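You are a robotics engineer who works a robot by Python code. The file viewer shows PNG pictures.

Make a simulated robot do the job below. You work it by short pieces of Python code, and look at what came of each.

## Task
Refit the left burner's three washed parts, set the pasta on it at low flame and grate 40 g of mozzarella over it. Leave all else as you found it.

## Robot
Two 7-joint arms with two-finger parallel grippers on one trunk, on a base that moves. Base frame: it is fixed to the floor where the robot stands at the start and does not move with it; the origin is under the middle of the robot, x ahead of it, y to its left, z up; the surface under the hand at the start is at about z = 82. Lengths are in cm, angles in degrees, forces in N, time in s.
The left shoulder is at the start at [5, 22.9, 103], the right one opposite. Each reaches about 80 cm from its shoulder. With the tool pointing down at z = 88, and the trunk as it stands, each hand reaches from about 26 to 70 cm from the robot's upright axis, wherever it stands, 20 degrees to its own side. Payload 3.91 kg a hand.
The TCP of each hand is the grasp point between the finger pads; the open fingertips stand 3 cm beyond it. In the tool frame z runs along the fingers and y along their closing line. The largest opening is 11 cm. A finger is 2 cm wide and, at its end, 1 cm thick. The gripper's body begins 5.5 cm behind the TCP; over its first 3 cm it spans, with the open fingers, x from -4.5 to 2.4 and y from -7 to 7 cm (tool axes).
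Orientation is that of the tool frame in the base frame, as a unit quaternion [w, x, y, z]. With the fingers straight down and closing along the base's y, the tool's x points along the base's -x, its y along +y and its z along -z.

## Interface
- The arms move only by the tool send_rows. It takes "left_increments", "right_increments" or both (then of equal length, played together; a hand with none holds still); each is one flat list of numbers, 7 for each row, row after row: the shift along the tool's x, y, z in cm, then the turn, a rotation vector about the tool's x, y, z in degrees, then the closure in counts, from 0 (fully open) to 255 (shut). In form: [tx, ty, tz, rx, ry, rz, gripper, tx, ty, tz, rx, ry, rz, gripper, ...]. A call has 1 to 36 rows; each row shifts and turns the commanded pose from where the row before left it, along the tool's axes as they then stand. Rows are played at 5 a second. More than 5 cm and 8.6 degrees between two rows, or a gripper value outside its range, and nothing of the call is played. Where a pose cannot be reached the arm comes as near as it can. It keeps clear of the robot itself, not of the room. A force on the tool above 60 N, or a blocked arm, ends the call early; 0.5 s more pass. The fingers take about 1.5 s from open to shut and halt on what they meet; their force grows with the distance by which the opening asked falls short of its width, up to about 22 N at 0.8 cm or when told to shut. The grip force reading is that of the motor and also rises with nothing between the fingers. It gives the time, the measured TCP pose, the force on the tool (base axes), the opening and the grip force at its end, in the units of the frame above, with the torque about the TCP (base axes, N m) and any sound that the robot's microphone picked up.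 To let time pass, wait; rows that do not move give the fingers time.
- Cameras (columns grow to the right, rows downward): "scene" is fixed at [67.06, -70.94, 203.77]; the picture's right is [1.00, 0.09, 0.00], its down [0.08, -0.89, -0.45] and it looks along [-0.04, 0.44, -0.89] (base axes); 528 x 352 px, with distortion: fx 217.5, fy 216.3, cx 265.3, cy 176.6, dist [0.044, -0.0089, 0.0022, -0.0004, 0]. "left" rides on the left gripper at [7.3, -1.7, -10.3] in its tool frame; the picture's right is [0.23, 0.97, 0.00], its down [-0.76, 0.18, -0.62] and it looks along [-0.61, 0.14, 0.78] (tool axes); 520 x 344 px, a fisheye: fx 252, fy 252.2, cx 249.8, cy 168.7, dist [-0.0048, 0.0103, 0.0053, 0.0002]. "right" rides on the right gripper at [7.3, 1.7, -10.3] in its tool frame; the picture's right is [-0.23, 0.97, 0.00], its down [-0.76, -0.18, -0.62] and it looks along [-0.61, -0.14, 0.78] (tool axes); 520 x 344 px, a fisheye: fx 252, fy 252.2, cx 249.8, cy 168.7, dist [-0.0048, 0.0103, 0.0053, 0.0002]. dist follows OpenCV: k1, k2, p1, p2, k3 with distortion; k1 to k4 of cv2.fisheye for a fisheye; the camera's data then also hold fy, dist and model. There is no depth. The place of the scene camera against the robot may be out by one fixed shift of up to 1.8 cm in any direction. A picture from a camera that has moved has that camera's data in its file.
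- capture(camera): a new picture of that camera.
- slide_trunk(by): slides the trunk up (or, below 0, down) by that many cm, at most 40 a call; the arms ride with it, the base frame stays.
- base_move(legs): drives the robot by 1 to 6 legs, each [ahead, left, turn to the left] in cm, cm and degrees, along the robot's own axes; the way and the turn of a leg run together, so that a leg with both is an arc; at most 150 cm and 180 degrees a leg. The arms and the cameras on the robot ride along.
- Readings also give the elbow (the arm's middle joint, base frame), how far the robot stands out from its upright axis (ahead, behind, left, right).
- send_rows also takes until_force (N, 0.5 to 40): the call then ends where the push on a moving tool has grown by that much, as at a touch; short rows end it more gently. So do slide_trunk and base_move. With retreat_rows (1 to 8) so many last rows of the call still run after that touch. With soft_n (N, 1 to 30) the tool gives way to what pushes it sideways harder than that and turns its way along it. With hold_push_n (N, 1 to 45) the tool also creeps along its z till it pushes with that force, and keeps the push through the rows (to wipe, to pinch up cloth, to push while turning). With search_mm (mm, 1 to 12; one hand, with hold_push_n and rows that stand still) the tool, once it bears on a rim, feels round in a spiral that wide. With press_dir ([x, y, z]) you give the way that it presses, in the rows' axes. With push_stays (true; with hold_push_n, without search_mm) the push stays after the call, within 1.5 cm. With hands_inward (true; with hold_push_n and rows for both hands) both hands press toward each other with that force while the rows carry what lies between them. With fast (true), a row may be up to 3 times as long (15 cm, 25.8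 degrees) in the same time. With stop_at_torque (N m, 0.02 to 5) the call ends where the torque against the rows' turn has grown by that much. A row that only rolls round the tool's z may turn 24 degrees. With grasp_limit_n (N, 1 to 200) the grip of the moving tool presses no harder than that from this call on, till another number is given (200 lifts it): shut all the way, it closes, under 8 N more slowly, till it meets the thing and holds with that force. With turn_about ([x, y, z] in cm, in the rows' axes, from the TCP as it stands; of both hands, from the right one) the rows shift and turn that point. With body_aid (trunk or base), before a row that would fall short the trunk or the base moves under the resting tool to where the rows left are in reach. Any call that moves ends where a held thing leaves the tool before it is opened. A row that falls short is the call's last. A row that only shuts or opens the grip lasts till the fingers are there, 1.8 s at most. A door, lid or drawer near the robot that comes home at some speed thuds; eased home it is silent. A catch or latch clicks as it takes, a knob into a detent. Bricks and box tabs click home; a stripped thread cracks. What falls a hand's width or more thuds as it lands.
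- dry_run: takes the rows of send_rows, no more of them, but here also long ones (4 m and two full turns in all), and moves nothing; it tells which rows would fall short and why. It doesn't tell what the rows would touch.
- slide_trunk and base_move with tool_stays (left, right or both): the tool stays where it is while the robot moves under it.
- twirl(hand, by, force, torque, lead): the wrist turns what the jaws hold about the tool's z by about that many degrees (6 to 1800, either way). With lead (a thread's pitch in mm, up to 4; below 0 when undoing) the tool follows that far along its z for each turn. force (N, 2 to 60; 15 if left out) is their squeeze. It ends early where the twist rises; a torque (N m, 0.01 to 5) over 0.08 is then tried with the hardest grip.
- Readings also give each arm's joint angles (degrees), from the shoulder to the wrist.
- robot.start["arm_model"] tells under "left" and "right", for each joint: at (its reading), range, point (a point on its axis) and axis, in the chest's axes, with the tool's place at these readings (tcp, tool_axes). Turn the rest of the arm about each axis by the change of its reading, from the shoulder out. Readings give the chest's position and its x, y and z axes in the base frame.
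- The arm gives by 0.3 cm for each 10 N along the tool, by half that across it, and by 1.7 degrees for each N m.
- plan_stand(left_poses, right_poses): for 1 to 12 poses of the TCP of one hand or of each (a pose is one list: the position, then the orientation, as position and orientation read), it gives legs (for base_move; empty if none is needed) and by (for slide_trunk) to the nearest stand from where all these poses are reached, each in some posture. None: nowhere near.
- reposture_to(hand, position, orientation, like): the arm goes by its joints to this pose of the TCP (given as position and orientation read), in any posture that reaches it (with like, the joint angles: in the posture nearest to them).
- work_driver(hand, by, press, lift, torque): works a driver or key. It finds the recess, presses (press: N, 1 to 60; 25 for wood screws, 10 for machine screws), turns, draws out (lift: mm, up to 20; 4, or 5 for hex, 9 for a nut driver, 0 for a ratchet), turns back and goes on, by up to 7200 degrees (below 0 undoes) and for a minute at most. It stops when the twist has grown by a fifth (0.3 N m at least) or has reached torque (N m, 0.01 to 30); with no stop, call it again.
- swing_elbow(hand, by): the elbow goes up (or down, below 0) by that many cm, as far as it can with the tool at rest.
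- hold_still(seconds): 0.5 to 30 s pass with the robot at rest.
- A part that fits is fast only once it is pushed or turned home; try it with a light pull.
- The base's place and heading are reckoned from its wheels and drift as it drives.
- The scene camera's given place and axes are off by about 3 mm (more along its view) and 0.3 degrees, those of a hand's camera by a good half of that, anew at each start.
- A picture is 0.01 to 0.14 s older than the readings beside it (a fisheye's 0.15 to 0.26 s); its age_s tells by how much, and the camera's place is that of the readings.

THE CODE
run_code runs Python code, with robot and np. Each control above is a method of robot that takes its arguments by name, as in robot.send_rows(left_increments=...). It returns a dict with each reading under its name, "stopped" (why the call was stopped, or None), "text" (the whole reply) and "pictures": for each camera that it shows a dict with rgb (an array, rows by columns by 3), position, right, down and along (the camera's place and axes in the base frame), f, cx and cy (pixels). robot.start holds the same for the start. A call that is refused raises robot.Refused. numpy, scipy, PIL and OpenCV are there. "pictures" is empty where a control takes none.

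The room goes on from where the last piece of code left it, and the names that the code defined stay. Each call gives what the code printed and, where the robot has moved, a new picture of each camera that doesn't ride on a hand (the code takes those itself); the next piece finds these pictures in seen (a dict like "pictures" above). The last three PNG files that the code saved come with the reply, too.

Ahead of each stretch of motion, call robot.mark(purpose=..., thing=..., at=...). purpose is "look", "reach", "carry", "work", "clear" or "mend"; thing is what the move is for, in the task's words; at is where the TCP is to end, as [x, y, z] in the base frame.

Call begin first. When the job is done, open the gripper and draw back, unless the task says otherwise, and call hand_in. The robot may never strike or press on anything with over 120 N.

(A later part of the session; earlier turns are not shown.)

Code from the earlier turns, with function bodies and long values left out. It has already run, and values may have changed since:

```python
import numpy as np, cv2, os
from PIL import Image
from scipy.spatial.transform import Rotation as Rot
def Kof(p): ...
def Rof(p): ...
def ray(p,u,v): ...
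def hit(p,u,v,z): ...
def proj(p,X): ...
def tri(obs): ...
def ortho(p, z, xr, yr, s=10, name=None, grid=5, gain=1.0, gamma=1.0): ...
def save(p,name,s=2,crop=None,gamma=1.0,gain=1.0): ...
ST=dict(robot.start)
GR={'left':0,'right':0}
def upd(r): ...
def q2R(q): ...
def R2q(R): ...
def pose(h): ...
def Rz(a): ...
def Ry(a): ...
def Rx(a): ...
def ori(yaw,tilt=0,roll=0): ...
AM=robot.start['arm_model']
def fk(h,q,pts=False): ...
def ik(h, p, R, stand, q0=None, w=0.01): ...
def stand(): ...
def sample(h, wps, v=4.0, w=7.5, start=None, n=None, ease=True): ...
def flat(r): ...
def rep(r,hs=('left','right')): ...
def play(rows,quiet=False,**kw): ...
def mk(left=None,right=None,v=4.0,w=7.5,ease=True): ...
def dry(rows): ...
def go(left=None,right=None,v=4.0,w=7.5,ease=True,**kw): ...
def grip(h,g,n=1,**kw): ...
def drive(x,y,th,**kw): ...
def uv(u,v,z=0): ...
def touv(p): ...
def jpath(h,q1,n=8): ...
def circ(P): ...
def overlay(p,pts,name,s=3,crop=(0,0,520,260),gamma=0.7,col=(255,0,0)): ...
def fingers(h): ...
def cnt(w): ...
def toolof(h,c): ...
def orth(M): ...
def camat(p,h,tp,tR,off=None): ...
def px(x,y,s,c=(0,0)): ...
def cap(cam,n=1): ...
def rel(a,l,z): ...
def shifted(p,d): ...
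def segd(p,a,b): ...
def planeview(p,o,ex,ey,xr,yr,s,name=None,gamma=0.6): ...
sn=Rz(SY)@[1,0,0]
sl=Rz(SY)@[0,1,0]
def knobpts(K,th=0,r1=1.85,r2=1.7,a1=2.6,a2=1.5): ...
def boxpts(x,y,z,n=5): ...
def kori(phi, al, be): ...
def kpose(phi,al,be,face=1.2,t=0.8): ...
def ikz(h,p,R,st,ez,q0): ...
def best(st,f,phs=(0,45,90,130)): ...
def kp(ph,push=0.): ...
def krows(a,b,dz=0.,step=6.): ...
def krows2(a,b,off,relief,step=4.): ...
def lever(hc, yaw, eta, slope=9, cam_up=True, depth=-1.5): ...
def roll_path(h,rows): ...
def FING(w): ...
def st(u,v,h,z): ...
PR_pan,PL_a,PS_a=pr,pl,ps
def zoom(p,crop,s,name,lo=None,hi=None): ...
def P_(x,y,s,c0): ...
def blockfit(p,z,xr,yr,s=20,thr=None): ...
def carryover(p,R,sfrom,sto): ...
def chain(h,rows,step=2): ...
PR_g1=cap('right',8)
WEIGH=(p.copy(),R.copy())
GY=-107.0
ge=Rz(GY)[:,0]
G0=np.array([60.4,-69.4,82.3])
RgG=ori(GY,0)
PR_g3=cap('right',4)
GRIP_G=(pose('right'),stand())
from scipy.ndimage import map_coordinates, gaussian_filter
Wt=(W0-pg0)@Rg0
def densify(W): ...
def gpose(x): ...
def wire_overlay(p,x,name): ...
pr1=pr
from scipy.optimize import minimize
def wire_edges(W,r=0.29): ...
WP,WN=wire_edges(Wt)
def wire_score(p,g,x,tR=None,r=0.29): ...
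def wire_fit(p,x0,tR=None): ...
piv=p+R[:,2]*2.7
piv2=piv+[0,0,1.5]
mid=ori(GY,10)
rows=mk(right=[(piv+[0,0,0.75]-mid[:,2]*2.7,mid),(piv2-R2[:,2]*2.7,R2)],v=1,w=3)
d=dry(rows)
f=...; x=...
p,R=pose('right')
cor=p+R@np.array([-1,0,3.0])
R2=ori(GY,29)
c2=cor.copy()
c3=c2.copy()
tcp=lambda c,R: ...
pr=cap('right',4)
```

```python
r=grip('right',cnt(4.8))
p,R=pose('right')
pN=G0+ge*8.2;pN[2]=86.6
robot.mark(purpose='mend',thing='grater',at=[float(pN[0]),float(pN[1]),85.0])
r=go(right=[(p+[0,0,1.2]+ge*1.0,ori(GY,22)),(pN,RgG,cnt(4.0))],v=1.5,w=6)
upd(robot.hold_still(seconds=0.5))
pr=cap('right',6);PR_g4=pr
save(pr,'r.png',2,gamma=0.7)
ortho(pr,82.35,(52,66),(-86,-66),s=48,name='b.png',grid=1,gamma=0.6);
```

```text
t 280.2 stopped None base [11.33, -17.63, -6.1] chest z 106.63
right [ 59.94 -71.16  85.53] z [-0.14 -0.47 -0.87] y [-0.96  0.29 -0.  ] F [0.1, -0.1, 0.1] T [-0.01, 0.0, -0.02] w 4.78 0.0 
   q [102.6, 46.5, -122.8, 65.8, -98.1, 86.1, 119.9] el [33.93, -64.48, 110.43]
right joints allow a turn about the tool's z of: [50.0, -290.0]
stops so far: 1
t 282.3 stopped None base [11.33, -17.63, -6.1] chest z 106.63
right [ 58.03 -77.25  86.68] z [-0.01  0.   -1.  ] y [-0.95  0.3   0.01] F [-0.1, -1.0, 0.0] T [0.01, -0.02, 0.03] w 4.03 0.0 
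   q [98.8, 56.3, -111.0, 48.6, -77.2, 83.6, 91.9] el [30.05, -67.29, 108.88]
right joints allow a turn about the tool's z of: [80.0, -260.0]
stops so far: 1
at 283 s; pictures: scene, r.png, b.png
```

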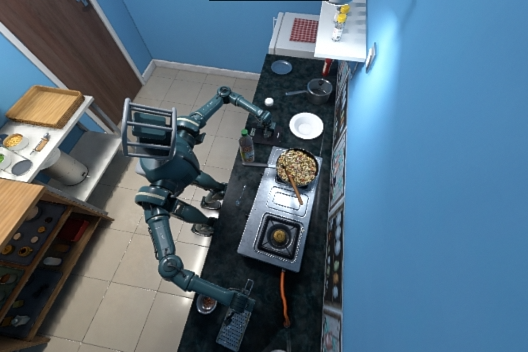

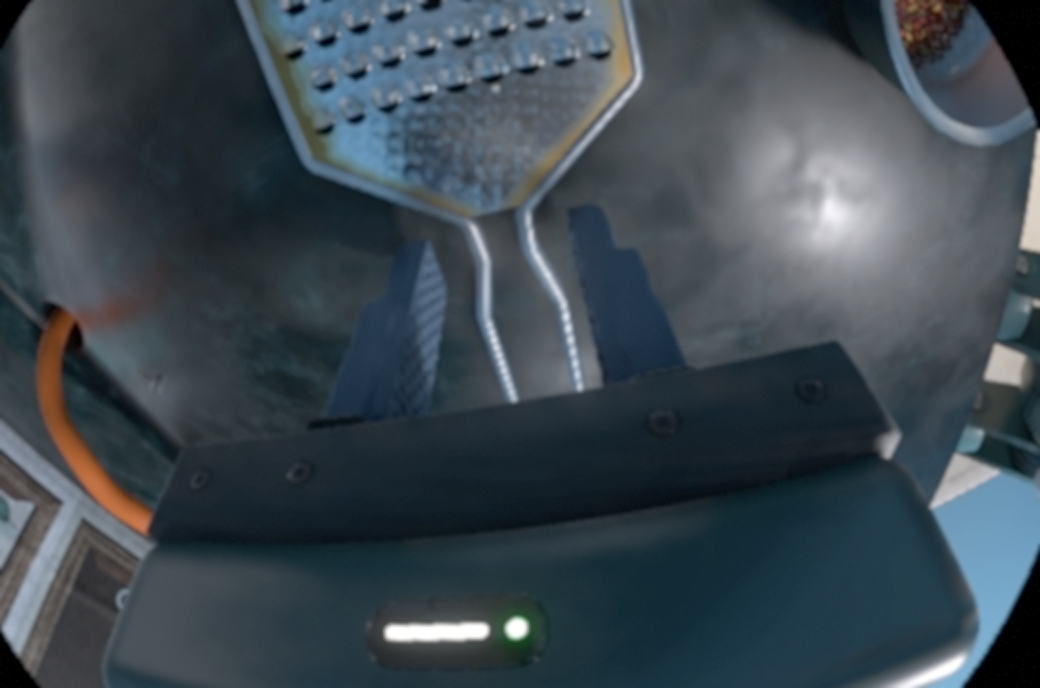

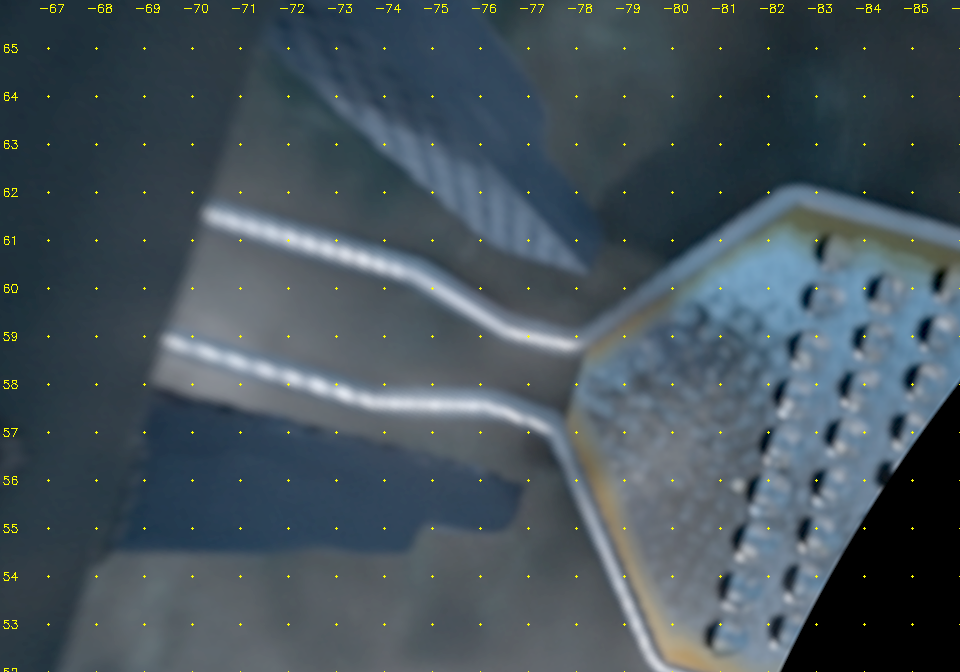

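```python
GY2=-106.4;RN=ori(GY2,0);pN=np.array([58.25,-76.75,85.5])
r=go(right=[(pN,RN)],v=0.5,quiet=True)
r=go(right=[(np.r_[pN[:2],84.5],RN)],v=0.12,ease=False,until_force=2.5)
p,R=pose('right')
r=play({'right':np.array([[0,0,0.06,0,0,0,GR['right']],[0,0,0,0,0,0,255]],float)})
upd(robot.hold_still(seconds=0.5));print(ST['right_mean force'])
PR_g5=cap('right',4);GRIP_G=(pose('right'),stand())
p,R=pose('right')
robot.mark(purpose='carry',thing='grater',at=[float(x) for x in p+[0,0,2.5]])
r=go(right=[(p+[0,0,2.5],R)],v=0.5)
upd(robot.hold_still(seconds=1));print(ST['right_mean force'],ST['right_torque'])
pr=cap('right',4)
save(PR_g5,'a.png',4,crop=(110,0,380,200),gamma=0.6);save(pr,'r.png',4,crop=(110,0,380,200),gamma=0.6)
```

```text
t 285.9 stopped stopped in row 6 (right hand): the force on the tool changed by as much as was asked; the commanded pose now lies on the row's line, as far along as the tool got base [11.33, -17.63, -6.1] chest z 106.63
right [ 58.3  -76.87  85.1 ] z [-0.  0. -1.] y [-0.96  0.28  0.  ] F [0.2, 1.0, 0.5] T [-0.01, 0.0, -0.01] w 4.03 0.0 
   q [96.7, 55.8, -110.7, 48.6, -77.0, 81.4, 91.3] el [30.08, -67.4, 108.17]
right joints allow a turn about the tool's z of: [80.0, -260.0]
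stops so far: 1
stopped in row 6 (right hand): the force on the tool changed by as much as was asked; the commanded pose now lies on the row's line, as far along as the tool got
t 286.8 stopped None base [11.33, -17.63, -6.1] chest z 106.63
right [ 58.27 -76.76  85.01] z [ 0.  0. -1.] y [-0.96  0.28 -0.  ] F [-3.5, 1.1, 2.9] T [-0.03, 0.13, -0.06] w 2.4 21.9 
   q [96.8, 56.3, -110.7, 49.3, -77.1, 81.0, 91.6] el [30.1, -67.54, 108.08]
right joints allow a turn about the tool's z of: [80.0, -260.0]
stops so far: 1
[-2.12, 0.68, 2.09]
t 289.2 stopped None base [11.33, -17.63, -6.1] chest z 106.63
right [ 58.31 -76.66  87.33] z [ 0.01 -0.   -1.  ] y [-0.96  0.28 -0.01] F [0.3, -0.1, -1.6] T [0.06, -0.04, 0.0] w 2.4 22.3 
   q [99.7, 56.7, -110.3, 50.1, -78.1, 83.7, 92.1] el [29.6, -68.01, 109.16]
right joints allow a turn about the tool's z of: [80.0, -260.0]
stops so far: 1
[-0.19, -0.12, -0.7] [0.09, 0.03, -0.02]
at 290 s; pictures: scene, a.png, r.png
```

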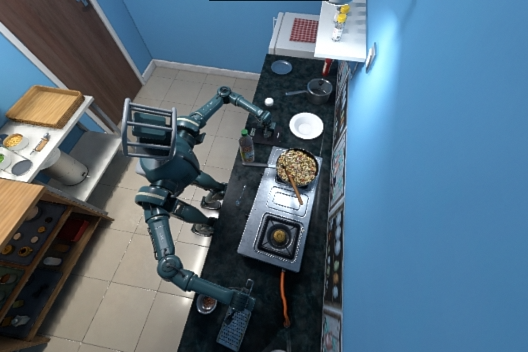

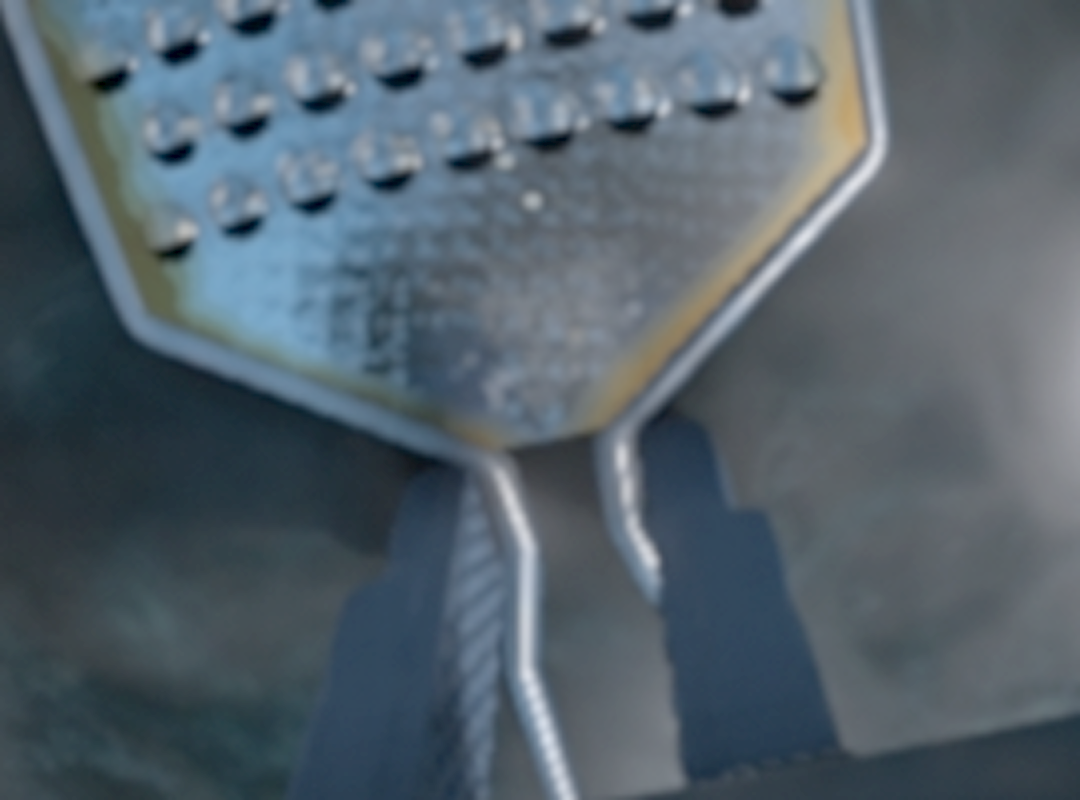

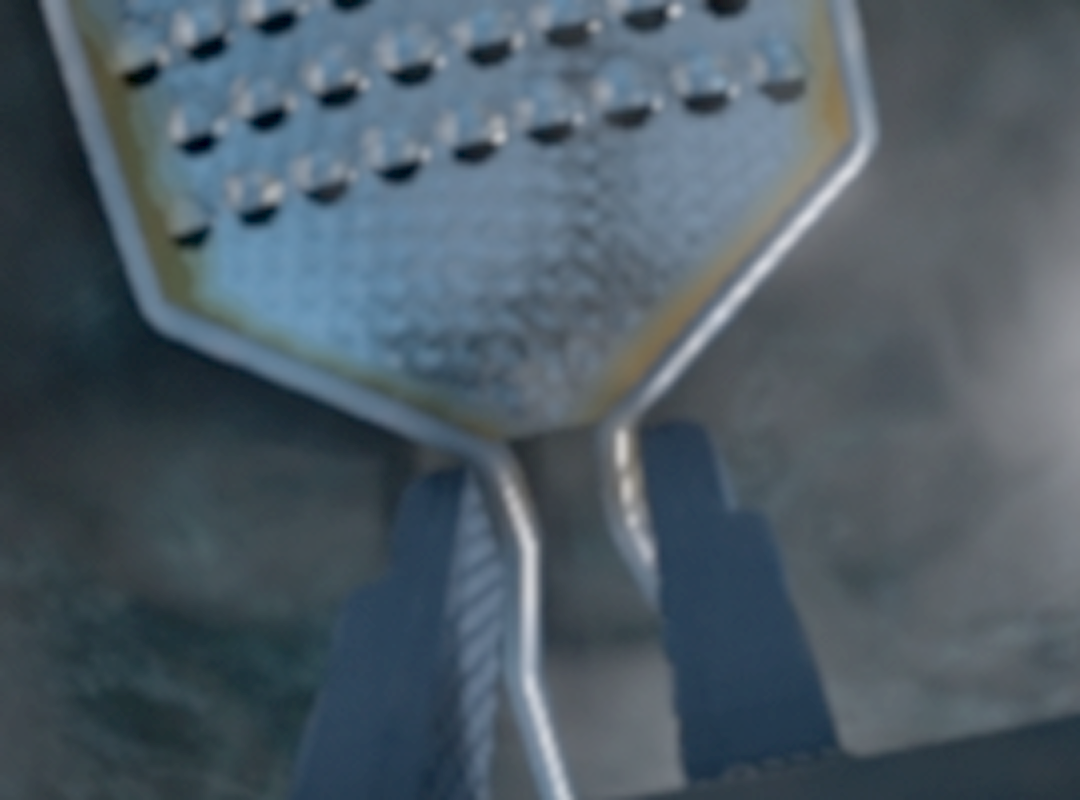

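```python
ps=cap('scene',6);PR_g6=pr
a=ortho(PR_g1,82,(28,92),(-100,-40),s=12,grid=5,gamma=0.55)
b=ortho(PS_a,82,(28,92),(-100,-40),s=12,grid=5,gamma=0.6)
Image.fromarray(np.hstack([a,b])).save('a.png')
a=ortho(PR_g4,82,(28,92),(-100,-40),s=12,grid=5,gamma=0.55)
b=ortho(PS_a,89.9,(28,92),(-100,-40),s=12,grid=5,gamma=0.6)
Image.fromarray(np.hstack([a,b])).save('b.png')
save(pr,'r.png',2,gamma=0.6)
```

```text
at 290 s; pictures: a.png, b.png, r.png
```

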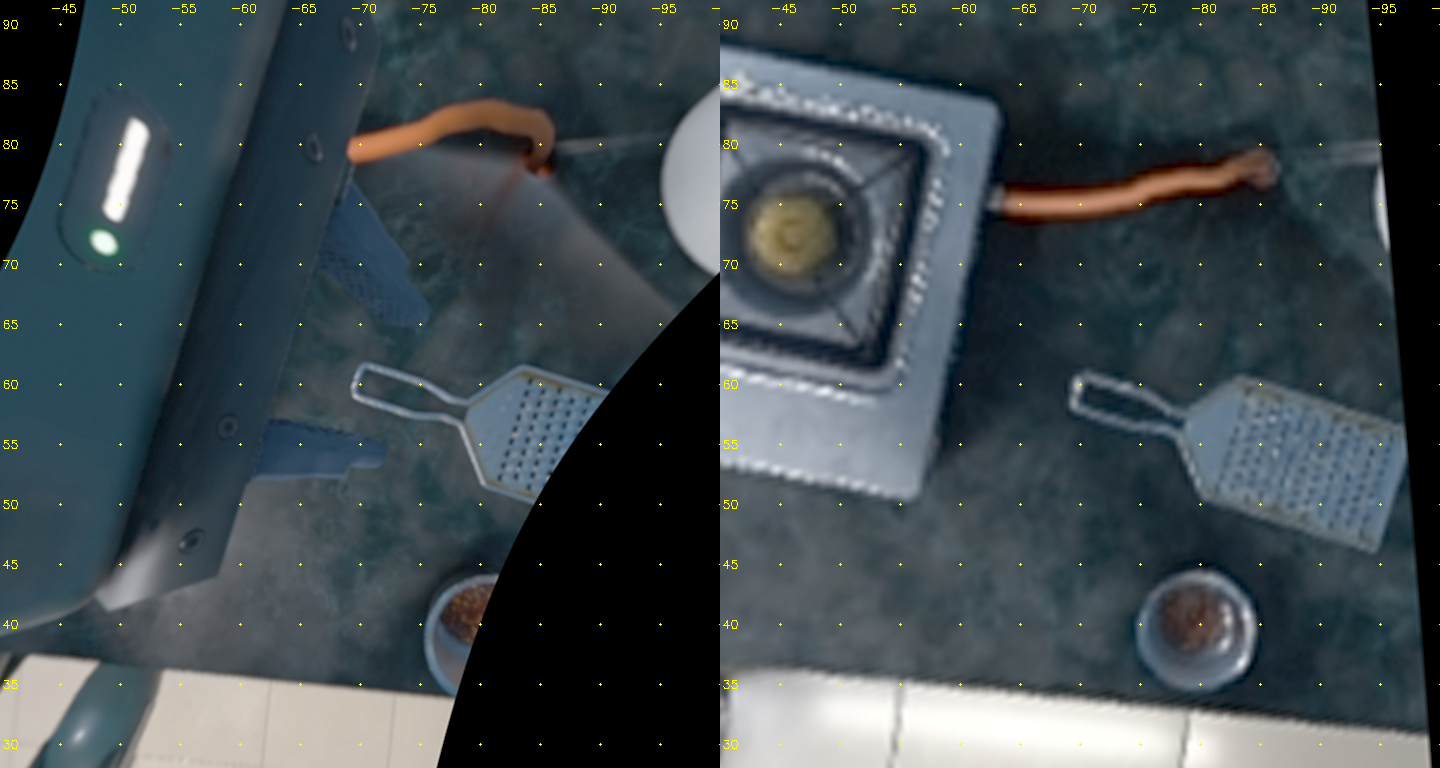

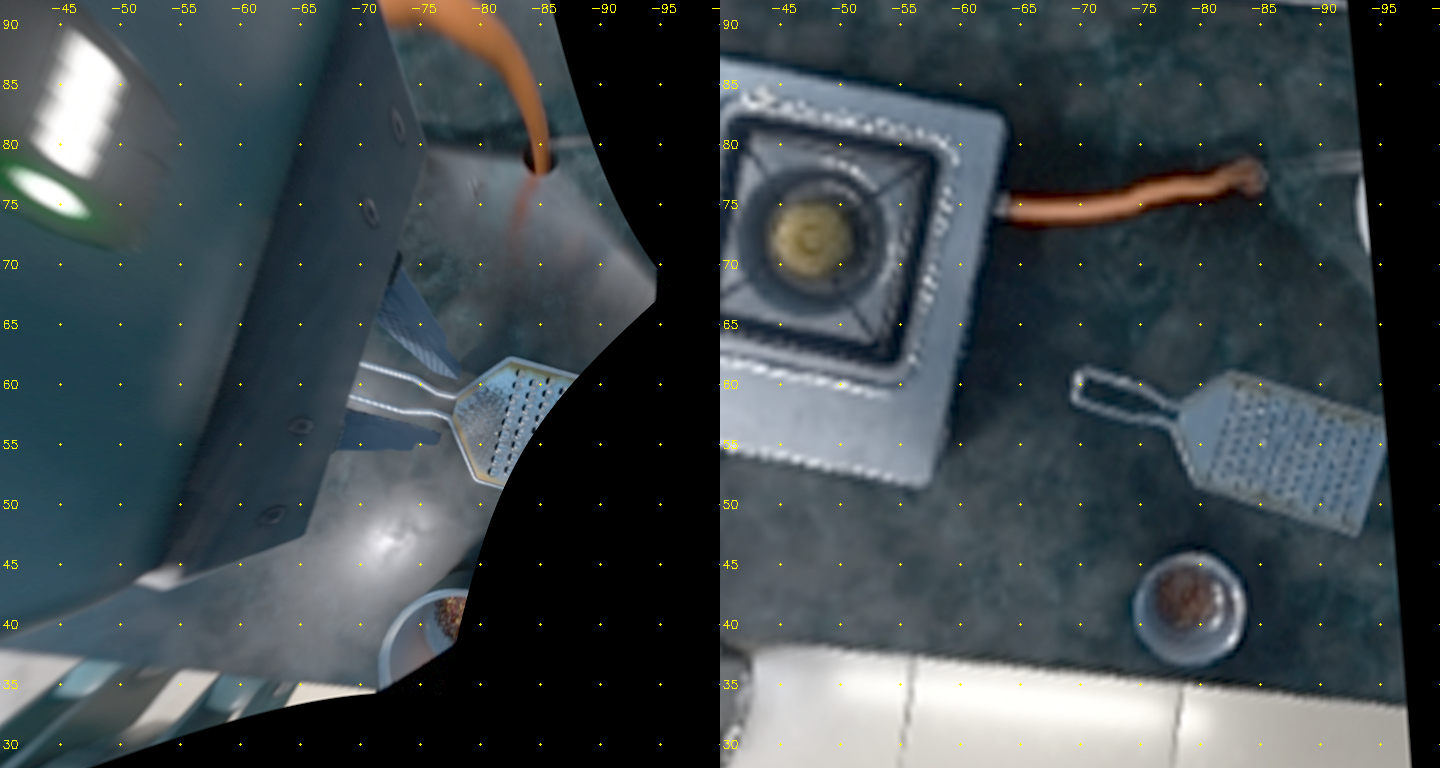

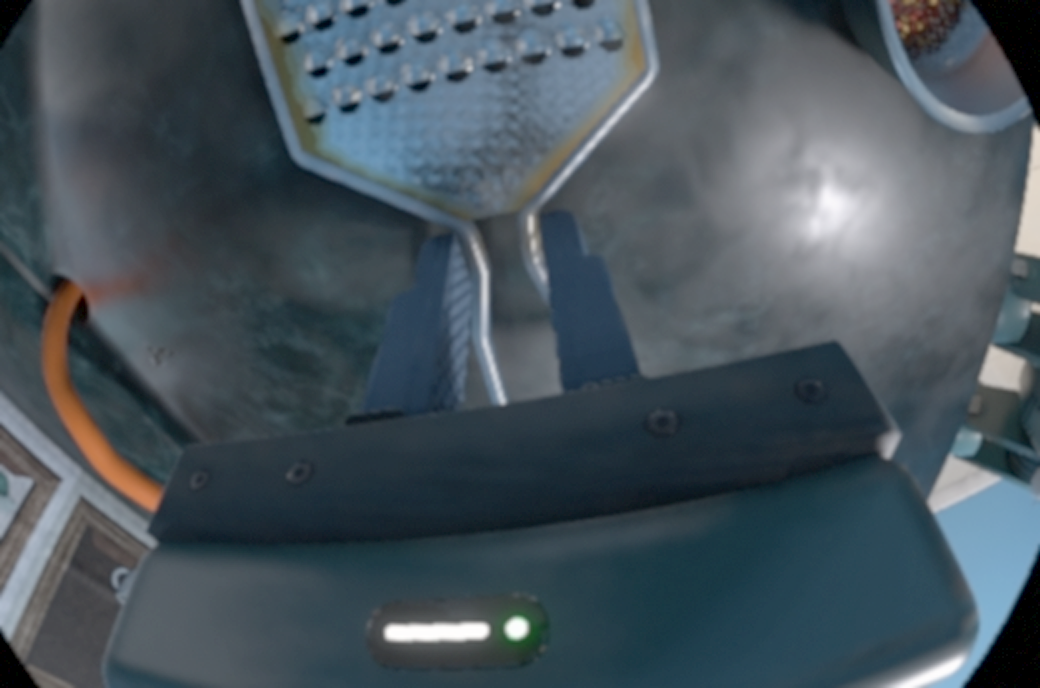

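```python
def iks(h,p,R,s,n=12,seed=0):
    rg=np.array(AM[h]['range']);rs=np.random.RandomState(seed);out=[]
    for i in range(n):
        q0=np.array([rs.uniform(0,150),rs.uniform(10,100),rs.uniform(-140,-30),rs.uniform(40,130),rs.uniform(-140,100),rs.uniform(-20,100),rs.uniform(-100,100)])
        q,e1,e2,el=ik(h,p,R,s,q0)
        if e1<0.1 and e2<0.3: out.append((min((q-rg[:,0]).min(),(rg[:,1]-q).min()),q,el))
    out.sort(key=lambda x:-x[0]);return out
S_=stand()
for z in (107,118,126):
  for tilt in (45,55):
    R=ori(-26,tilt);o=iks('right',np.array([30.4,-58.1,82.4]),R,S_[:3]+(z,))
    print(z,tilt,[(round(m),q.round(0).tolist(),el.round(0).tolist()) for m,q,el in o[:2]])
print('hold')
for z in (107,118,126):
    o=iks('right',np.array([71.9,-15.2,106.4]),ori(35,32),S_[:3]+(z,));print(z,[(round(m),q.round(0).tolist(),el.round(0).tolist()) for m,q,el in o[:2]])
    Rl=Rot.from_rotvec(np.radians(20)*Rz(35)[:,1]).as_matrix()@ori(-55,75)
    o=iks('left',np.array([85,-4,106.]),Rl,S_[:3]+(z,));print(' L',z,[(round(m),q.round(0).tolist(),el.round(0).tolist()) for m,q,el in o[:2]])
    o=iks('left',*WEIGH,S_[:3]+(z,));print(' Lw',z,[(round(m),q.round(0).tolist(),el.round(0).tolist()) for m,q,el in o[:2]])
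p,R=pose('right')
wD=[(np.array([55,-71,p[2]]),ori(-78,0)),(np.array([48.5,-66.7,p[2]]),ori(-48,0)),(np.array([42.3,-63.7,p[2]]),ori(-32,0)),(np.array([34.7,-60.2,p[2]]),ori(-26,0))]
rows=mk(right=wD,v=1.6,w=4.5);dry(rows);chain('right',rows,4)
```

```text
107 45 []
107 55 []
118 45 [(5, [36.0, 92.0, -111.0, 139.0, 149.0, 65.0, 125.0], [10.0, -72.0, 117.0]), (5, [53.0, 93.0, -128.0, 139.0, -31.0, -65.0, -56.0], [10.0, -72.0, 117.0])]
118 55 [(9, [33.0, 87.0, -115.0, 135.0, 136.0, 76.0, 132.0], [12.0, -72.0, 115.0]), (9, [33.0, 87.0, -115.0, 135.0, -44.0, -76.0, -48.0], [12.0, -72.0, 115.0])]
126 45 [(21, [40.0, 78.0, -122.0, 123.0, -34.0, -69.0, -45.0], [15.0, -71.0, 119.0]), (21, [40.0, 78.0, -122.0, 123.0, -34.0, -69.0, -45.0], [15.0, -71.0, 119.0])]
126 55 [(25, [27.0, 74.0, -113.0, 119.0, 135.0, 78.0, 139.0], [15.0, -70.0, 116.0]), (25, [31.0, 73.0, -118.0, 119.0, -44.0, -79.0, -40.0], [15.0, -70.0, 116.0])]
hold
107 [(23, [110.0, 0.0, -94.0, 55.0, -79.0, 67.0, 15.0], [43.0, -42.0, 118.0]), (23, [110.0, 0.0, -95.0, 55.0, -79.0, 67.0, 15.0], [43.0, -42.0, 118.0])]
 L 107 [(43, [91.0, 36.0, -83.0, 45.0, -30.0, 49.0, -48.0], [47.0, 18.0, 108.0]), (43, [81.0, 32.0, -55.0, 45.0, -57.0, 55.0, -39.0], [47.0, 17.0, 104.0])]
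 Lw 107 [(29, [110.0, 68.0, -118.0, 97.0, -97.0, 86.0, -66.0], [34.0, 31.0, 111.0]), (28, [109.0, 69.0, -116.0, 97.0, -98.0, 87.0, -66.0], [34.0, 31.0, 110.0])]
118 [(26, [92.0, 3.0, -85.0, 64.0, -102.0, 66.0, 21.0], [45.0, -44.0, 119.0]), (26, [102.0, 3.0, -102.0, 64.0, -86.0, 56.0, 22.0], [44.0, -44.0, 124.0])]
 L 118 [(41, [69.0, 31.0, -51.0, 43.0, -55.0, 52.0, -52.0], [46.0, 16.0, 109.0]), (41, [78.0, 34.0, -78.0, 43.0, -26.0, 46.0, -61.0], [46.0, 18.0, 113.0])]
 Lw 118 [(38, [83.0, 67.0, -103.0, 92.0, -108.0, 77.0, -64.0], [35.0, 31.0, 116.0]), (36, [77.0, 67.0, -95.0, 92.0, -110.0, 79.0, -64.0], [35.0, 31.0, 115.0])]
126 [(26, [83.0, 3.0, -85.0, 64.0, -110.0, 61.0, 22.0], [44.0, -44.0, 122.0]), (26, [93.0, 3.0, -103.0, 64.0, -94.0, 50.0, 25.0], [45.0, -44.0, 127.0])]
 L 126 [(30, [63.0, 25.0, -45.0, 32.0, -54.0, 55.0, -65.0], [46.0, 13.0, 114.0]), (30, [71.0, 29.0, -77.0, 32.0, -20.0, 50.0, -73.0], [47.0, 15.0, 117.0])]
 Lw 126 [(47, [70.0, 62.0, -100.0, 84.0, -113.0, 68.0, -62.0], [37.0, 29.0, 120.0]), (45, [66.0, 62.0, -93.0, 84.0, 65.0, -70.0, 117.0], [36.0, 29.0, 119.0])]
25 rows: every row is in reach
right [ 58.12 -76.43  87.36] [ 100.   57. -110.   52.  -78.   84.   92.] 0.0 0.0 [ 29. -68. 109.]
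right [ 56.46 -72.93  87.36] [ 102.   62. -110.   66.  -81.   83.   85.] 0.0 0.0 [ 27. -69. 109.]
right [ 53.81 -69.89  87.36] [ 104.   68. -110.   80.  -83.   84.   75.] 0.0 0.0 [ 24. -70. 109.]
right [ 49.9  -67.48  87.36] [ 106.   75. -110.   93.  -86.   85.   65.] 0.0 0.0 [ 20. -71. 109.]
right [ 44.75 -64.84  87.36] [ 108.   84. -110.  108.  -89.   88.   56.] 0.0 0.0 [ 16. -72. 108.]
right [ 39.02 -62.17  87.36] [ 109.   94. -109.  122.  -91.   91.   52.] 0.0 0.0 [ 11. -72. 106.]
right [ 34.7  -60.2   87.36] [ 109.  101. -108.  132.  -92.   93.   51.] 0.0 0.0 [  7. -71. 105.]
at 290 s; pictures: scene
```

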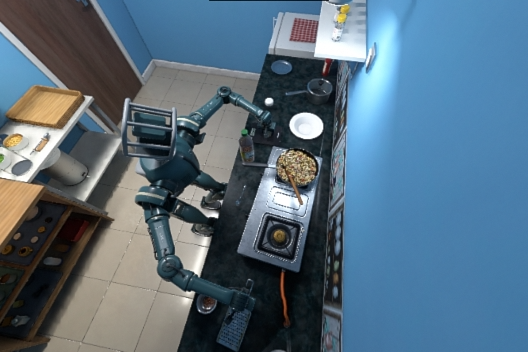

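```python
def bestq(h,p,R,s,n=10,pos6=True):
    o=iks(h,p,R,s,n)
    if pos6: o=[x for x in o if x[1][5]>0]
    return o
for (u,v,hd) in ((13,-5,-6),(13,5,-6),(0,-10,-6),(-8,-12,-6)):
  for z in (107,120):
    for psi,N in ((-26,(34.7,-60.2)),(-42,(35.0,-56.0))):
        g=np.r_[np.array(N)-Rz(psi)[:2,0]*5.0,82.4]
        o=bestq('right',g,ori(psi,65),st(u,v,hd,z))
        print((u,v),z,psi,[(round(m),q.round(0).astype(int).tolist(),el.round(0).astype(int).tolist()) for m,q,el in o[:2]])
```

```text
(13, -5) 107 -26 [(8, [28, 118, -104, 136, 119, 58, 153], [6, -57, 118])]
(13, -5) 107 -42 []
(13, -5) 120 -26 [(17, [31, 91, -117, 115, 120, 71, 155], [12, -60, 119])]
(13, -5) 120 -42 [(19, [28, 81, -111, 125, 140, 91, 144], [14, -60, 114])]
(13, 5) 107 -26 [(4, [98, 143, -124, 118, -125, 3, 15], [-9, -37, 103]), (2, [102, 145, -124, 118, -107, 6, -6], [-10, -36, 101])]
(13, 5) 107 -42 [(9, [35, 117, -103, 135, 140, 60, 146], [6, -47, 117])]
(13, 5) 120 -26 [(0, [50, 96, -132, 99, 110, 59, 172], [10, -50, 120]), (0, [122, 147, -145, 99, -15, 6, -113], [-6, -35, 105])]
(13, 5) 120 -42 [(17, [34, 91, -115, 114, 137, 73, 155], [13, -50, 118])]
(0, -10) 107 -26 [(9, [46, 101, -94, 135, 155, 56, 120], [-4, -64, 109])]
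(0, -10) 107 -42 [(0, [-12, 73, -26, 139, 164, 87, 99], [-2, -62, 97])]
(0, -10) 120 -26 [(24, [41, 81, -106, 114, 140, 63, 136], [3, -64, 114])]
(0, -10) 120 -42 [(8, [32, 67, -91, 118, 156, 87, 126], [6, -62, 108])]
(-8, -12) 107 -26 []
(-8, -12) 107 -42 [(0, [4, 51, -25, 127, 164, 85, 77], [-6, -58, 87])]
(-8, -12) 120 -26 [(13, [46, 72, -100, 106, 151, 59, 127], [-2, -64, 112]), (0, [-10, -2, 28, 106, -164, 32, -15], [-10, -34, 89])]
(-8, -12) 120 -42 [(3, [33, 58, -81, 107, 161, 82, 116], [1, -61, 105])]
at 290 s; pictures: none, as the robot has not moved
```

```python
for psi,N in ((-10,(34.0,-65.0)),(0,(33.3,-66.3))):
  for z in (107,116):
    q=np.array([109,101,-108,132,-92,93,51.])
    for tilt in (0,10,20,30,40,50,60):
        g=np.r_[np.array(N)-Rz(psi)[:2,0]*4.8,82.4]
        q,e1,e2,el=ik('right',g,ori(psi,tilt),S_[:3]+(z,),q);print(psi,z,tilt,q.round(0),round(e1,1),round(e2,1),el.round(0))
```

```text
-10 107 0 [ 103.  115. -112.  132. -101.   86.   22.] 0.0 0.0 [ -0. -68. 104.]
-10 107 10 [ 104.  123. -112.  136. -106.   79.   19.] 0.0 0.0 [ -4. -66. 103.]
-10 107 20 [ 105.  132. -114.  140. -111.   70.   15.] 0.0 0.0 [ -7. -63. 101.]
-10 107 30 [ 106.  140. -117.  142. -115.   60.    9.] 0.0 0.0 [-10. -60. 100.]
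-10 107 40 [ 104.  147. -120.  142. -118.   46.    4.] 0.0 0.0 [-12. -57. 100.]
-10 107 50 [  93.  147. -124.  141. -124.   23.    8.] 0.0 0.0 [-13. -56. 104.]
-10 107 60 [  90.  147. -130.  139. -150.    5.   29.] 0.0 0.0 [-13. -56. 106.]
-10 116 0 [  97.  109. -127.  126. -111.   67.   26.] 0.0 0.0 [  2. -70. 114.]
-10 116 10 [  97.  116. -129.  129. -119.   58.   25.] 0.0 0.0 [ -1. -68. 113.]
-10 116 20 [  98.  123. -132.  132. -127.   49.   25.] 0.0 0.0 [ -4. -66. 113.]
-10 116 30 [ 100.  131. -136.  133. -135.   39.   23.] 0.0 0.0 [ -7. -63. 111.]
-10 116 40 [ 102.  138. -140.  132. -141.   28.   19.] 0.0 0.0 [-10. -60. 110.]
-10 116 50 [ 104.  144. -145.  129. -145.   15.   16.] 0.0 0.0 [-11. -58. 109.]
-10 116 60 [ 105.  147. -147.  126. -133.    2.   -0.] 0.6 0.7 [-12. -56. 108.]
0 107 0 [ 102.  118. -110.  129. -100.   86.    7.] 0.0 0.0 [ -1. -68. 104.]
0 107 10 [ 104.  126. -111.  132. -103.   78.    2.] 0.0 0.0 [ -5. -65. 102.]
0 107 20 [ 106.  134. -112.  134. -104.   70.   -4.] 0.0 0.0 [ -8. -62. 101.]
0 107 30 [ 108.  142. -114.  135. -103.   62.  -12.] 0.0 0.0 [-10. -59.  99.]
0 107 40 [ 105.  147. -116.  134.  -98.   48.  -21.] 0.0 0.0 [-12. -57. 100.]
0 107 50 [  95.  147. -120.  133.  -84.   27.  -36.] 0.0 0.0 [-13. -57. 104.]
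0 107 60 [  92.  147. -125.  130.  -48.   16.  -75.] 0.0 0.0 [-13. -56. 105.]
0 116 0 [  96.  111. -125.  123. -109.   67.   10.] 0.0 0.0 [  1. -69. 114.]
0 116 10 [  97.  119. -127.  125. -113.   58.    7.] 0.0 0.0 [ -2. -67. 113.]
0 116 20 [  97.  126. -129.  127. -115.   47.    2.] 0.0 0.0 [ -5. -65. 113.]
0 116 30 [  98.  132. -131.  127. -114.   36.   -5.] 0.0 0.0 [ -8. -63. 112.]
0 116 40 [  97.  135. -135.  125. -108.   22.  -16.] 0.0 0.0 [ -9. -61. 112.]
0 116 50 [ 107.  146. -138.  122.  -88.   22.  -45.] 0.0 0.0 [-12. -57. 107.]
0 116 60 [ 107.  147. -142.  118.  -47.   17.  -89.] 0.0 0.0 [-12. -56. 107.]
at 290 s; pictures: none, as the robot has not moved
```

```python
p,R=pose('right');z=p[2]
wD=[(np.array([55,-71,z]),ori(-78,0)),(np.array([48.7,-67,z]),ori(-46,0)),(np.array([42,-65.3,z-0.4]),ori(-19,0)),(np.array([35.2,-65.4,z-1.2]),ori(-6,0))]
rows=mk(right=wD,v=1.5,w=4.2);d=dry(rows)
OUT=np.array([[-8.3,1.7],[-8.3,-1.7],[1,-1],[4.4,-5.3],[12,-5.3],[19.7,-5.3],[19.7,5.3],[12,5.3],[4.4,5.3],[1,1]]);OUT=np.vstack([np.linspace(OUT[i],OUT[(i+1)%10],8) for i in range(10)])
mb=ms=99
for p_,R_,w in roll_path('right',rows['right']):
    e_=R_[:2,0];n_=np.array([-e_[1],e_[0]]);P=p_[:2]+OUT[:,:1]*e_+OUT[:,1:]*n_
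    mb=min(mb,np.linalg.norm(P-[41.7,-79.8],axis=1).min()-4.9)
    a=(P-[52.4,-57.4])@sn[:2];b=(P-[52.4,-57.4])@sl[:2];ms=min(ms,np.hypot(np.minimum(a,0),np.minimum(b,0)).min())
print('clear of bowl',mb,'of stove',ms)
if 'every row is in reach' in d['text'] and mb>2 and ms>2:
    robot.mark(purpose='carry',thing='grater',at=[35.2,-65.4,85.1])
    r=play(rows)
    upd(robot.hold_still(seconds=0.5))
    pr=cap('right',4);save(pr,'r.png',2,gamma=0.6)
    ortho(pr,82,(22,48),(-80,-52),s=32,name='b.png',grid=2,gamma=0.6)
    save(cap('scene',3),'s.png',6,crop=(170,230,300,352),gamma=0.7)
```

```text
28 rows: every row is in reach
clear of bowl 3.326902312464032 of stove 3.804336687842067
t 296.1 stopped None base [11.33, -17.63, -6.1] chest z 106.33
right [ 35.26 -65.4   86.4 ] z [-0.01  0.   -1.  ] y [-0.11 -0.99 -0.  ] F [-0.2, 0.1, -0.2] T [0.01, -0.07, 0.01] w 2.4 21.9 
   q [107.3, 103.4, -106.6, 122.9, -93.1, 92.5, 20.1] el [5.83, -70.99, 104.77]
right joints allow a turn about the tool's z of: [150.0, -190.0]
stops so far: 1
at 297 s; pictures: scene, r.png, b.png, s.png
```

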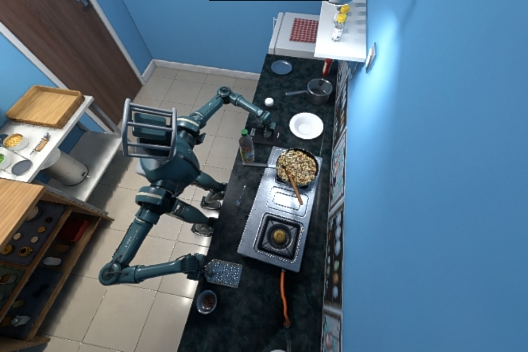

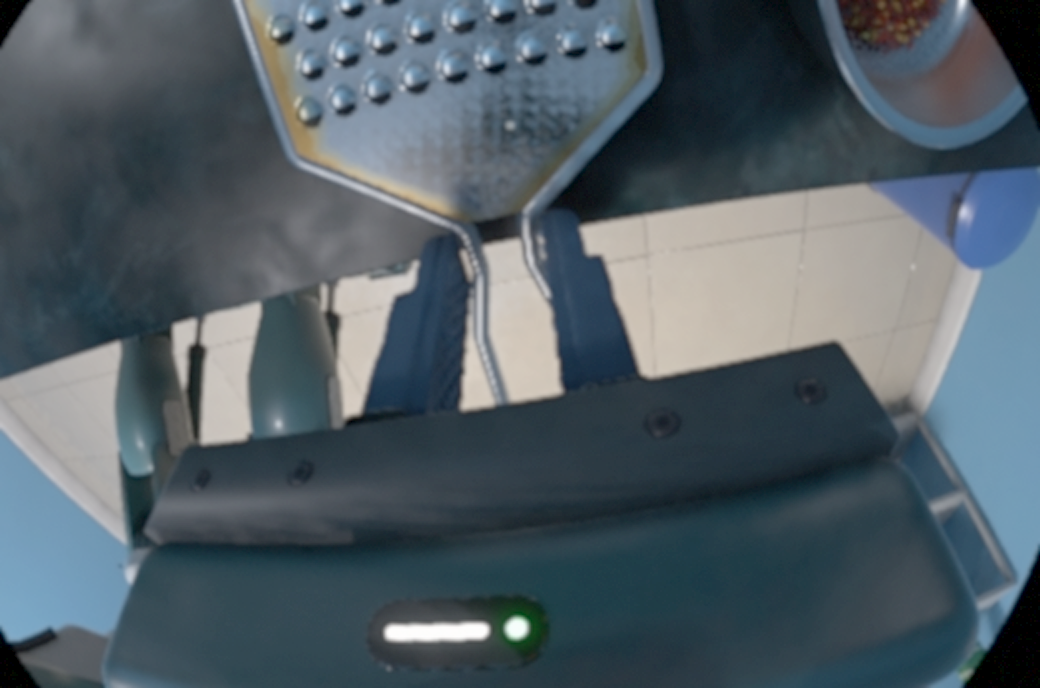

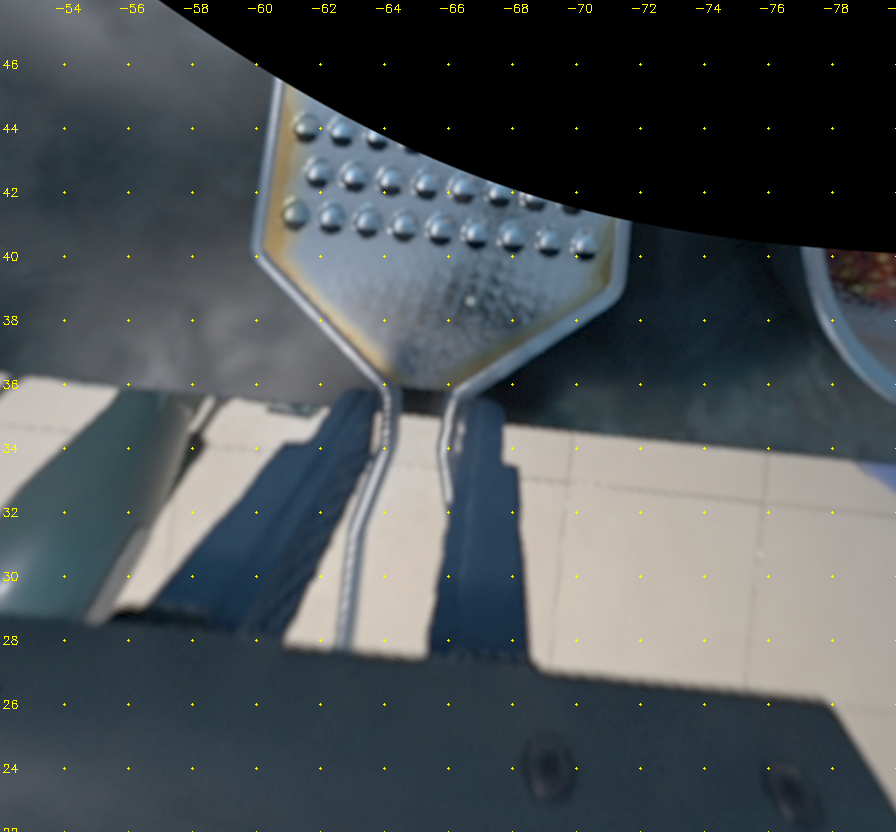

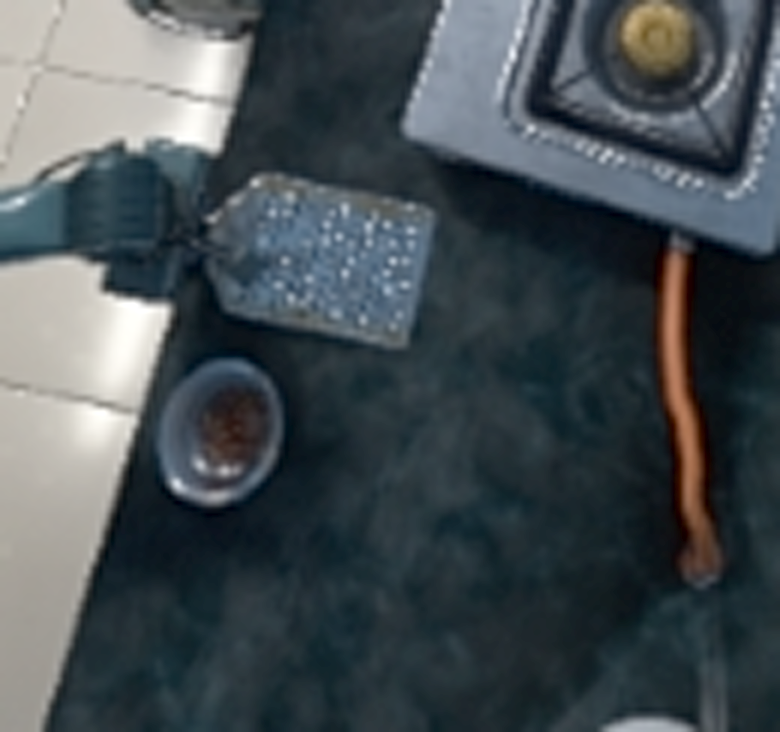

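```python
p,R=pose('right');e6=Rz(-6)[:,0]
r=go(right=[(np.r_[p[:2],85.12],R)],v=0.3,until_force=3)
r=grip('right',cnt(5.2))
p,R=pose('right')
gD=np.r_[(p-e6*5.0)[:2],82.4];RD_=ori(-6,45)
wE=[(np.r_[(p-e6*1.5)[:2],85.15],ori(-6,4)),(np.r_[(p-e6*3.5)[:2],84.3],ori(-6,21)),(gD,RD_)]
rows=mk(right=wE,v=1.2,w=4.5);d=dry(rows)
for p_,R_,w in roll_path('right',rows['right']): print((p_+R_@[1,0,3])[[0,2]].round(1),end=' ')
if 'every row is in reach' in d['text']:
    robot.mark(purpose='reach',thing='grater',at=[float(x) for x in gD])
    r=play(rows)
    upd(robot.hold_still(seconds=0.5))
    pr=cap('right',4);save(pr,'r.png',2,gamma=0.6);PR_g7=pr
    ortho(pr,82.35,(22,48),(-80,-52),s=32,name='b.png',grid=2,gamma=0.6)
```

```text
t 298.4 stopped None base [11.33, -17.63, -6.1] chest z 106.33
right [ 35.3  -65.46  85.03] z [-0.  0. -1.] y [-0.11 -0.99 -0.  ] F [-0.4, 0.4, -0.6] T [-0.01, -0.04, -0.06] w 2.36 22.6 
   q [105.7, 103.4, -108.1, 122.9, -94.4, 89.7, 20.2] el [5.77, -70.71, 104.47]
right joints allow a turn about the tool's z of: [150.0, -190.0]
stops so far: 1
t 299.1 stopped None base [11.33, -17.63, -6.1] chest z 106.33
right [ 35.3  -65.46  85.03] z [-0.  0. -1.] y [-0.11 -0.99 -0.  ] F [0.2, 0.1, -0.8] T [0.01, -0.03, 0.0] w 5.28 0.1 
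   q [105.7, 103.4, -108.1, 122.9, -94.4, 89.7, 20.2] el [5.77, -70.71, 104.47]
right joints allow a turn about the tool's z of: [150.0, -190.0]
stops so far: 1
13 rows: every row is in reach
[35.9 82.1] [35.2 82.2] [34.7 82.3] [34.3 82.2] [34.1 82. ] [33.9 81.9] [33.7 81.8] [33.5 81.7] [33.4 81.5] [33.3 81.4] [33.2 81.2] [33.2 81.1] [33.1 81. ] t 302.2 stopped None base [11.33, -17.63, -6.1] chest z 106.68
right [ 30.37 -64.89  82.29] z [ 0.71 -0.08 -0.7 ] y [-0.1  -0.99  0.  ] F [1.0, 0.2, 0.0] T [0.02, 0.01, -0.02] w 5.28 0.0 
   q [96.8, 143.9, -119.7, 138.7, -112.1, 32.5, -2.0] el [-11.8, -57.88, 102.95]
right joints allow a turn about the tool's z of: [170.0, -230.0]
stops so far: 1
at 303 s; pictures: scene, r.png, b.png
```

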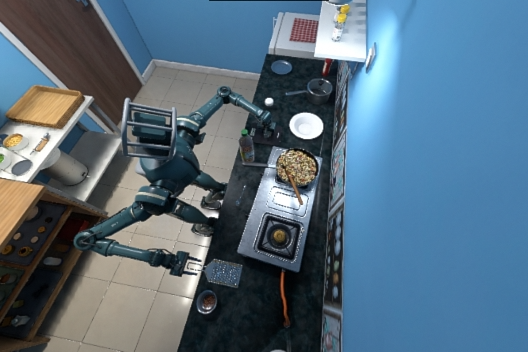

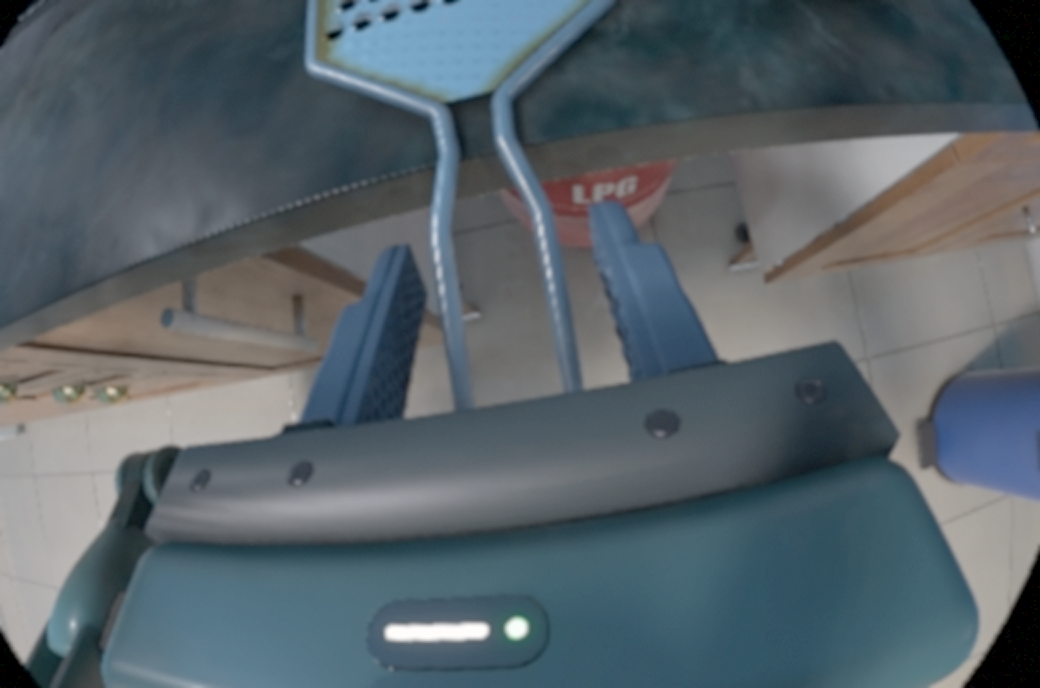

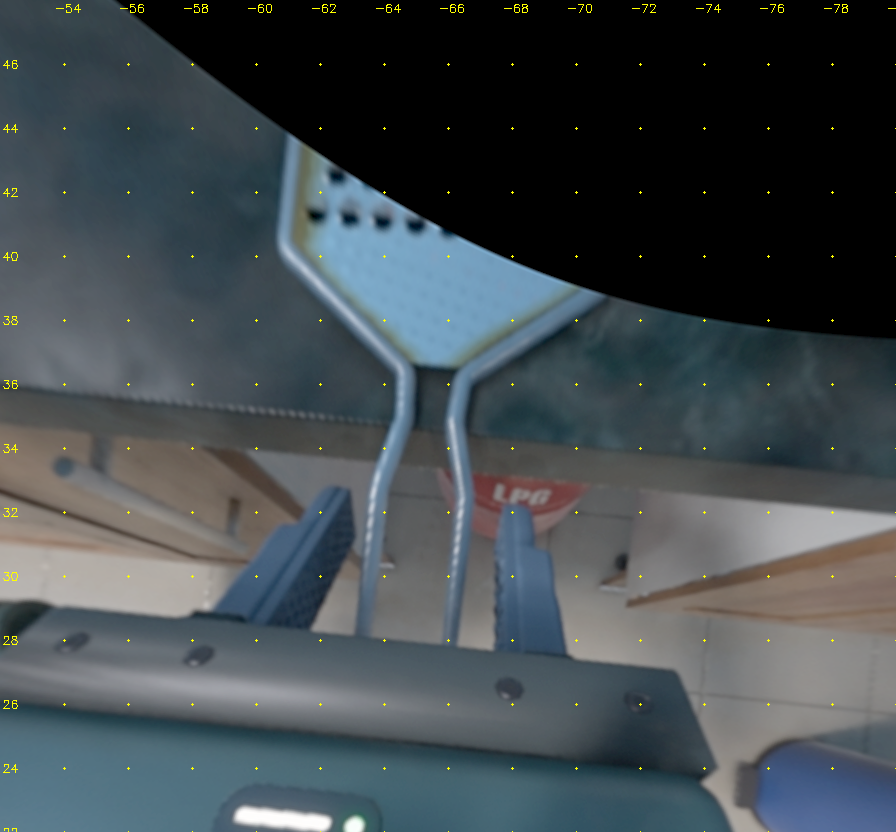

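```python
r=grip('right',255)
upd(robot.hold_still(seconds=0.5));print(ST['right_mean force'])
PR_g8=cap('right',6);GRIP_G=(pose('right'),stand())
p,R=pose('right')
robot.mark(purpose='carry',thing='grater',at=[float(x) for x in p+[1,0,4]])
r=go(right=[(p+[0.2,0,1.5],R),(p+[1.5,0,4],R)],v=0.7)
upd(robot.hold_still(seconds=1));print(ST['right_mean force'],ST['right_torque'])
pr=cap('right',4)
save(PR_g8,'a.png',4,crop=(130,0,380,215),gamma=0.6);save(pr,'r.png',4,crop=(130,0,380,215),gamma=0.6)
```

```text
t 303.4 stopped None base [11.33, -17.63, -6.1] chest z 106.68
right [ 30.34 -64.92  82.29] z [ 0.71 -0.08 -0.7 ] y [-0.1  -0.99  0.  ] F [0.7, 0.0, 1.4] T [0.02, -0.03, 0.0] w 3.31 22.2 
   q [96.7, 143.9, -119.7, 138.7, -112.0, 32.4, -2.2] el [-11.78, -58.19, 102.78]
right joints allow a turn about the tool's z of: [170.0, -230.0]
stops so far: 1
[-0.11, -0.06, 0.24]
t 306.0 stopped None base [11.33, -17.63, -6.1] chest z 106.88
right [ 31.94 -64.97  86.39] z [ 0.7  -0.07 -0.71] y [-0.1  -0.99  0.  ] F [0.3, -0.4, -1.3] T [0.05, 0.16, 0.03] w 3.31 22.5 
   q [84.9, 138.7, -106.9, 141.1, -109.1, 29.4, 7.3] el [-10.46, -60.4, 108.19]
right joints allow a turn about the tool's z of: [170.0, -240.0]
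stops so far: 1
[0.04, 0.02, -1.04] [0.02, 0.15, 0.0]
at 307 s; pictures: scene, a.png, r.png
```

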